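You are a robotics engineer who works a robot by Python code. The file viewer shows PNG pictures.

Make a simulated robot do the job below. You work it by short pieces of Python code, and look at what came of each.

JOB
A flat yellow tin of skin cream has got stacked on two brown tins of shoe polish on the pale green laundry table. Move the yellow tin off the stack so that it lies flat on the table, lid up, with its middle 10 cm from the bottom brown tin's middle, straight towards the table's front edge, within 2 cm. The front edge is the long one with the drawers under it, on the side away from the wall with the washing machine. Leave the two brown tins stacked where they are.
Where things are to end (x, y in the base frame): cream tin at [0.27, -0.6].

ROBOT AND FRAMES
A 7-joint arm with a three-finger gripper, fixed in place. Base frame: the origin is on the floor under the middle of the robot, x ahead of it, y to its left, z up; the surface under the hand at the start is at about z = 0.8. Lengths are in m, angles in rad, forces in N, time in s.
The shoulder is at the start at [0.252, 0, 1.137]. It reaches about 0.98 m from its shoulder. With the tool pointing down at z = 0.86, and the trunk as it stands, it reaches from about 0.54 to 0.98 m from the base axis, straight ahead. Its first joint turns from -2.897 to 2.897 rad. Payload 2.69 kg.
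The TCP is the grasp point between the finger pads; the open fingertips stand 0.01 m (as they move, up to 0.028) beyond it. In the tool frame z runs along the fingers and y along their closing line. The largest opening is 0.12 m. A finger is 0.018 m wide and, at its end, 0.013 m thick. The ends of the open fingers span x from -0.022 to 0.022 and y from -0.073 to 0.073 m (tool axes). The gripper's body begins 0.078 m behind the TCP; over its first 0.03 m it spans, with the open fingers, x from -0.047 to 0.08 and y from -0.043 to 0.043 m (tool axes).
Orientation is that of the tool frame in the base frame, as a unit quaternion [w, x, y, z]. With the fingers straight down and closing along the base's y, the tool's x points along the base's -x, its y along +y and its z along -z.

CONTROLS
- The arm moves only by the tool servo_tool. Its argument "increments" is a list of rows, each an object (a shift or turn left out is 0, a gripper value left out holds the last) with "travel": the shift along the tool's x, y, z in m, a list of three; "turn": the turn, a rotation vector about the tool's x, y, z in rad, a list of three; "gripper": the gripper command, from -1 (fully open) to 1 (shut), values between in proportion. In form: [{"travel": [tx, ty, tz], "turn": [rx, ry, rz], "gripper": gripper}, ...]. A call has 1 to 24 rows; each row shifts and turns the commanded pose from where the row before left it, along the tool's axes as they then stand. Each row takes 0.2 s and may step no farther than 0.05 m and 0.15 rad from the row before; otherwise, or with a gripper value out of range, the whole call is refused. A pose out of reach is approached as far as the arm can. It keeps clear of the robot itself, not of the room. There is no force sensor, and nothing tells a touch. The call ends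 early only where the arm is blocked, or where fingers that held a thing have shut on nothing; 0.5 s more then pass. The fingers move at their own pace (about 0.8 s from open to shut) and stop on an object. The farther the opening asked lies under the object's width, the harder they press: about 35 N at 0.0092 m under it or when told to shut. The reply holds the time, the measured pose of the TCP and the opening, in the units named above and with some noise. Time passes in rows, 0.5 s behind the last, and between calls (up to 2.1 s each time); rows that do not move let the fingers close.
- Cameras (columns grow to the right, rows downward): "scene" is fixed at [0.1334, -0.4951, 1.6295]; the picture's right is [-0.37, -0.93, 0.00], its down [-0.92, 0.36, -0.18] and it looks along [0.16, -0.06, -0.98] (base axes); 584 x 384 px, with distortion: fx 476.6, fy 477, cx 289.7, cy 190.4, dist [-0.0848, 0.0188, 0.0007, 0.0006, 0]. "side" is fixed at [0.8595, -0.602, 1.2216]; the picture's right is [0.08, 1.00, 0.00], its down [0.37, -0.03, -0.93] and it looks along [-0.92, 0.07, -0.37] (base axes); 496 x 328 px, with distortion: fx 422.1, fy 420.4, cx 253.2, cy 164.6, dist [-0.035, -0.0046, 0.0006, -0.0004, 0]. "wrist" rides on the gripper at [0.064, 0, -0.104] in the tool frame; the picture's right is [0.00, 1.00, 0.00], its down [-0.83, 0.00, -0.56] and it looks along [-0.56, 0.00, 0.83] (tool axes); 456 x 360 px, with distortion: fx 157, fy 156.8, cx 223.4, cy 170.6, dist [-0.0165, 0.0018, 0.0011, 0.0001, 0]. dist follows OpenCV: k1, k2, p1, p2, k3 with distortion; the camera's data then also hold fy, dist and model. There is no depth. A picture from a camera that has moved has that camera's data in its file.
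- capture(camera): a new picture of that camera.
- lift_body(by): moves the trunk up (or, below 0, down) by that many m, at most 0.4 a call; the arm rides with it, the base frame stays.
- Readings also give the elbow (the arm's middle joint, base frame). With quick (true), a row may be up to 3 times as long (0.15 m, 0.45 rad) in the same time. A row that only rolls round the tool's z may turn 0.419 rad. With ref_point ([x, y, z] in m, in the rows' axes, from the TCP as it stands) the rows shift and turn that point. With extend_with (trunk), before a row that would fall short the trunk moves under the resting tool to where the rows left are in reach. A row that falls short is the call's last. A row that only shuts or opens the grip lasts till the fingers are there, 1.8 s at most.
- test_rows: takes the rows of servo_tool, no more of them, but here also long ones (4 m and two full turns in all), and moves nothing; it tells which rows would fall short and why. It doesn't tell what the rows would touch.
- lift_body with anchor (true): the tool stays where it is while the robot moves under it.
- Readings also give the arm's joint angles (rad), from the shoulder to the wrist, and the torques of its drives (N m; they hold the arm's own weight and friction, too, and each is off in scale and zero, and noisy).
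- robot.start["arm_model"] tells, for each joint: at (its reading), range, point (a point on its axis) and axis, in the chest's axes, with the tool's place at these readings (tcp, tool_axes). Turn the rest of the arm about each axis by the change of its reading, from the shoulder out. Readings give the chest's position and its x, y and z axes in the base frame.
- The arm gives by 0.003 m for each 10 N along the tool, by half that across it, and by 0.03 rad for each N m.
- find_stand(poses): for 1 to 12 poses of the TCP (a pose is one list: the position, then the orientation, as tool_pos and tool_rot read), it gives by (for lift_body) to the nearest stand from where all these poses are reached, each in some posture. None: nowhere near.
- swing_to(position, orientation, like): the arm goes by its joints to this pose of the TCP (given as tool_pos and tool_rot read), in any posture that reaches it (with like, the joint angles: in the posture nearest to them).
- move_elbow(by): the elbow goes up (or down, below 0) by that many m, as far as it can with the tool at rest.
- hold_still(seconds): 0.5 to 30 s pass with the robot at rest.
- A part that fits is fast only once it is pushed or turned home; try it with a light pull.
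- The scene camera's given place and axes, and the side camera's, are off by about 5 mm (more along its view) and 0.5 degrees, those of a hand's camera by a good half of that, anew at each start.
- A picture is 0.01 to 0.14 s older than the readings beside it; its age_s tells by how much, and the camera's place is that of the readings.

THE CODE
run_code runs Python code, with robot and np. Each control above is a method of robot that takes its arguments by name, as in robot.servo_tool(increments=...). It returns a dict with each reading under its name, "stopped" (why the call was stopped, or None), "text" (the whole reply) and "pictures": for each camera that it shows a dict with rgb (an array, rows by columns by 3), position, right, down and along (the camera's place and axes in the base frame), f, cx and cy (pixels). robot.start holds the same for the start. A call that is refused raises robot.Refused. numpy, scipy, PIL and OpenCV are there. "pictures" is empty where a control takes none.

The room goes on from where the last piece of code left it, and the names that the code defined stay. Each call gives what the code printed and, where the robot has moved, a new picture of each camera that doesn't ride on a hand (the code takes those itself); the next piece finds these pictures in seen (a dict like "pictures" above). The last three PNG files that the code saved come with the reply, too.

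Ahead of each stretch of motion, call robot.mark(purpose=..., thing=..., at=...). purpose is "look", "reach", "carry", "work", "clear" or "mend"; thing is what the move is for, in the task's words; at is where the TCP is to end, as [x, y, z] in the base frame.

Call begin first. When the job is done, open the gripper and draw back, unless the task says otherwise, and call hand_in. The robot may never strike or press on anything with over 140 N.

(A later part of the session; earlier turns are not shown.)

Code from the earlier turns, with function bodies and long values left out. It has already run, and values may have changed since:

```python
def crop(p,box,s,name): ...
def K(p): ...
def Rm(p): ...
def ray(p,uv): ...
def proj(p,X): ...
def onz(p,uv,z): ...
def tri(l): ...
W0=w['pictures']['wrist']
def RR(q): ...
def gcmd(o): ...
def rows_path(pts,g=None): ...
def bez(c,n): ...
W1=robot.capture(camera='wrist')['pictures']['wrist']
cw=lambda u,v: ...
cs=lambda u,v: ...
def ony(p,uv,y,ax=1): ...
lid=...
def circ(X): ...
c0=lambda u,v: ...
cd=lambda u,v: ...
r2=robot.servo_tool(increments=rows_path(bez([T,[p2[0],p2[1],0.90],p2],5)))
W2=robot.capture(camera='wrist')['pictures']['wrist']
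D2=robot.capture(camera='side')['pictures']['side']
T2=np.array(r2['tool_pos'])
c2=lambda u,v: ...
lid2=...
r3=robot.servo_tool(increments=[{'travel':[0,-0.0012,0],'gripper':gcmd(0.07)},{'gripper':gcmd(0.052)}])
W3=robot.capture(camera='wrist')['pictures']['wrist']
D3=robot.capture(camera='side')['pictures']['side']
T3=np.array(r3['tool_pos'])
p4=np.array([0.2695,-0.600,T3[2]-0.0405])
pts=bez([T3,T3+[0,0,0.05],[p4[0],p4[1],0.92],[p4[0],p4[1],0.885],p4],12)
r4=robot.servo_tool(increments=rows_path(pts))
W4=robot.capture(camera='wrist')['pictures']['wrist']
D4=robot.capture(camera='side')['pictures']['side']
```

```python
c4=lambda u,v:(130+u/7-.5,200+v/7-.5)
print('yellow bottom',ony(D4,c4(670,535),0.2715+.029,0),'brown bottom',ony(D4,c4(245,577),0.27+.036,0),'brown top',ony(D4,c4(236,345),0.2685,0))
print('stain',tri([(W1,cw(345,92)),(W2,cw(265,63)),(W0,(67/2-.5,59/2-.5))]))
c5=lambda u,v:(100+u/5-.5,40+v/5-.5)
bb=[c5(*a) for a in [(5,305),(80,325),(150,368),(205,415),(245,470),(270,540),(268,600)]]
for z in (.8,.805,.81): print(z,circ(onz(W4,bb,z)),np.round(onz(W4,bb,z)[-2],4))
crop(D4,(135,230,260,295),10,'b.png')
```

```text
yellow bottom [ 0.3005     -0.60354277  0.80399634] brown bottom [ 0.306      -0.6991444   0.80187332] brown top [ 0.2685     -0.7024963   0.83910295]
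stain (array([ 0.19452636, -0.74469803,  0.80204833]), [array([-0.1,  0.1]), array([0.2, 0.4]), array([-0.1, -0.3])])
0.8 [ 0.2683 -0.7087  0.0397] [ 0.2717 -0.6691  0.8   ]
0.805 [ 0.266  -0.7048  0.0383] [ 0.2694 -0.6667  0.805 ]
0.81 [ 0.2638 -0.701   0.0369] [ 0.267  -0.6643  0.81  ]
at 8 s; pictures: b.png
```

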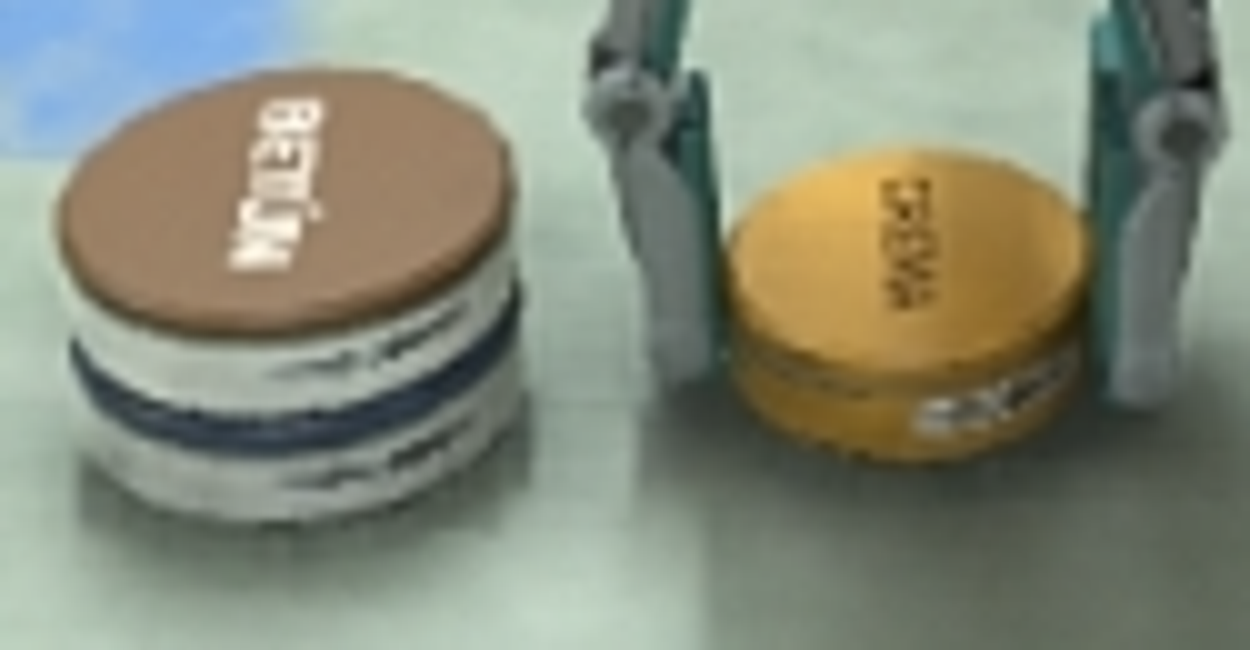

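```python
robot.mark(purpose='carry',thing='yellow tin of skin cream',at=[0.27,-0.60,0.833])
r5=robot.servo_tool(increments=[{'travel':[0,0,0.002]}]);print(r5['text'])
T5=np.array(r5['tool_pos']);p6=np.array([0.29,-0.53,0.98])
robot.mark(purpose='clear',thing='yellow tin of skin cream',at=p6.tolist())
pts=bez([T5,T5+[0,0,0.07],T5+[0,0,0.12],p6],8)
r6=robot.servo_tool(increments=[{'gripper':gcmd(0.076)}]+rows_path(pts));print(r6['text'])
W6=robot.capture(camera='wrist')['pictures']['wrist'];D6=robot.capture(camera='side')['pictures']['side'];S6=robot.capture(camera='scene')['pictures']['scene']
crop(S6,(270,110,420,220),7,'a.png');crop(D6,(130,200,280,310),7,'b.png');crop(W6,(0,0,456,360),2,'c.png')
```

```text
time: 9.2
tool_pos: [0.2705, -0.5995, 0.8327]
tool_rot: [0.002, 0.0, 1.0, 0.0]
opening: 0.0617
joint angles: [1.485, 1.002, -0.089, 1.463, 0.122, 0.682, -1.628]
joint torques: [-0.53, -27.31, -1.91, -7.07, 0.02, 0.0, -0.04]
elbow: [0.2787, -0.3535, 1.3155]
joints allow a turn about the tool's z of: [5.236, -2.094]
trunk travel left (down, up): [-0.433, 0.152]
chest position: [0.252, -0.0018, 1.1339]
chest axes: [[1.0, 0.0, -0.0005], [0.0, 1.0, 0.0011], [0.0005, -0.0011, 1.0]]
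time: 11.6
tool_pos: [0.2886, -0.5302, 0.9788]
tool_rot: [0.001, 0.0, 1.0, 0.0]
opening: 0.0763
joint angles: [1.422, 0.616, -0.108, 1.742, 0.089, 0.785, -1.574]
joint torques: [0.15, -22.05, -1.6, -7.85, 0.05, 0.07, -0.03]
elbow: [0.2839, -0.2552, 1.4331]
joints allow a turn about the tool's z of: [5.411, -2.269]
trunk travel left (down, up): [-0.433, 0.152]
chest position: [0.252, -0.0015, 1.1338]
chest axes: [[1.0, -0.0001, -0.0005], [0.0001, 1.0, 0.0008], [0.0005, -0.0008, 1.0]]
at 12 s; pictures: scene, side, a.png, b.png, c.png
```

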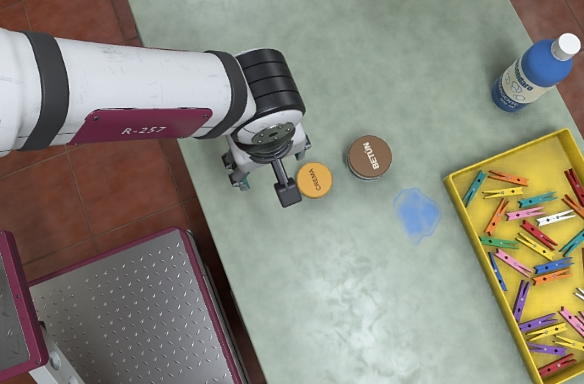

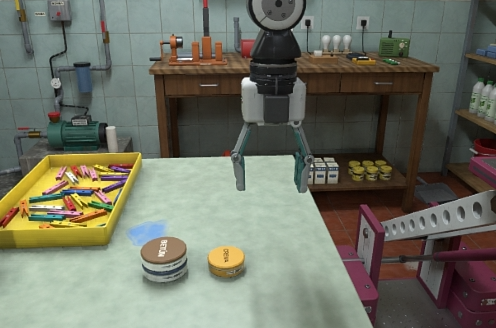

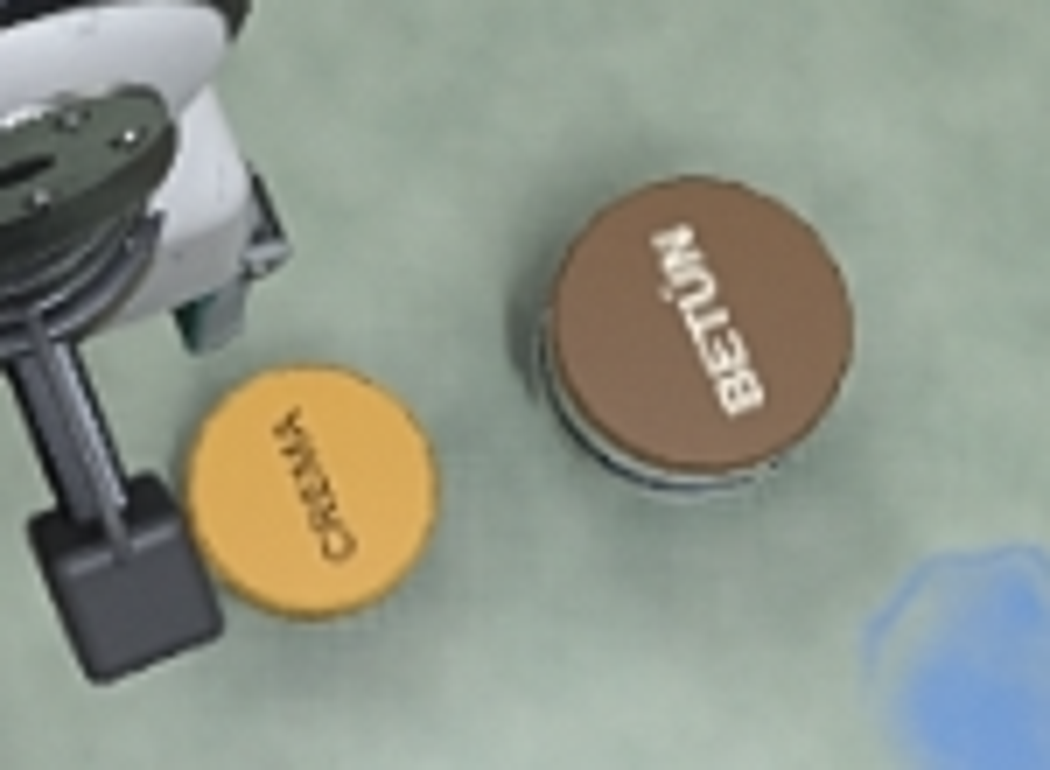

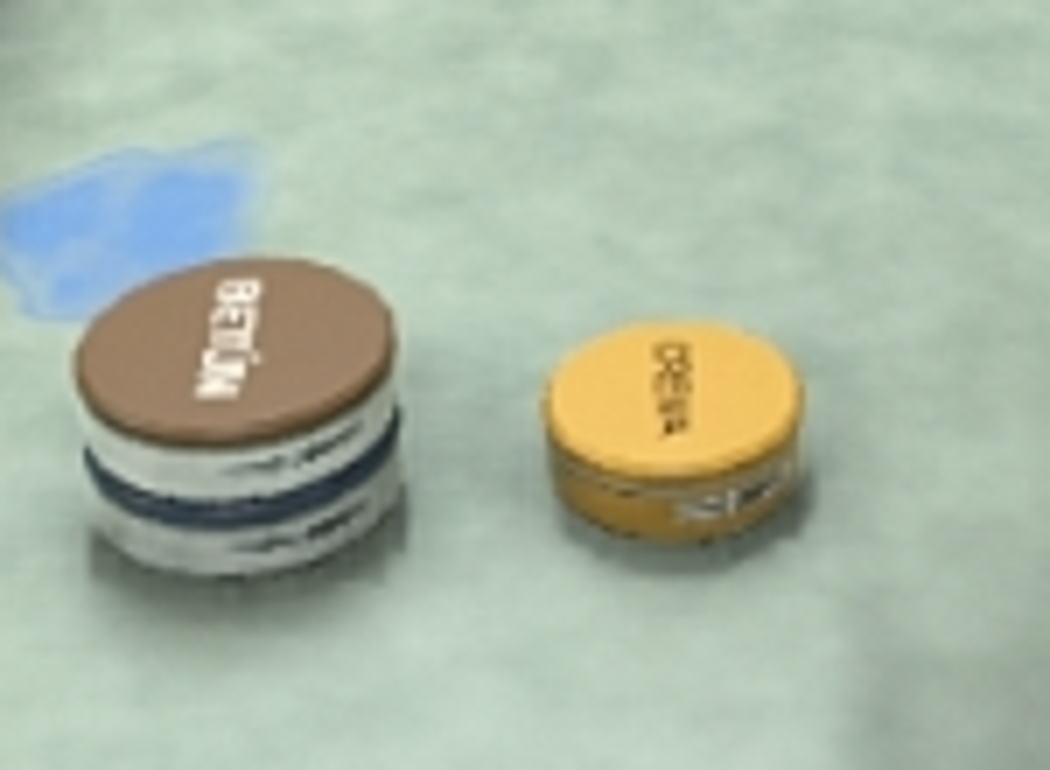

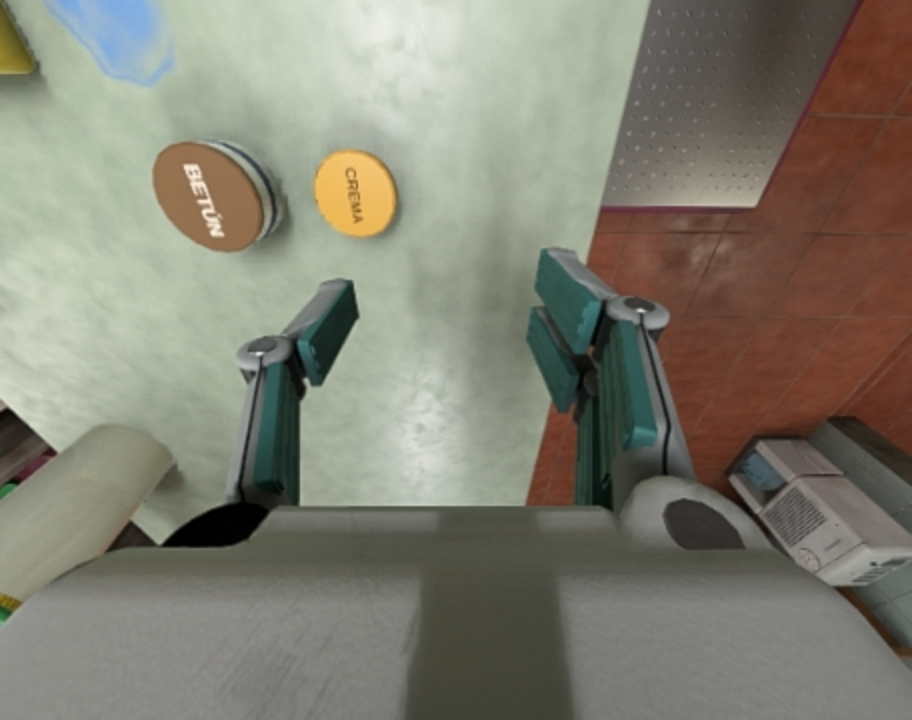

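```python
c6=lambda u,v:(270+u/7-.5,110+v/7-.5)
a=onz(S6,[c6(313,488)],.822)[0];b=onz(S6,[c6(703,323)],.841)[0];print(a,b,a-b)
a=onz(D6,[c4(673,394)],.822)[0];b=onz(D6,[c4(236,345)],.841)[0];print(a,b,a-b)
```

```text
[ 0.26954391 -0.59470992  0.822     ] [ 0.2692721  -0.69635962  0.841     ] [ 0.00027182  0.10164969 -0.019     ]
[ 0.27067458 -0.60189187  0.822     ] [ 0.27143115 -0.70199787  0.841     ] [-0.00075656  0.10010601 -0.019     ]
at 12 s; pictures: none, as the robot has not moved
```

Request:
hand_in()

```text
Handed in.
```

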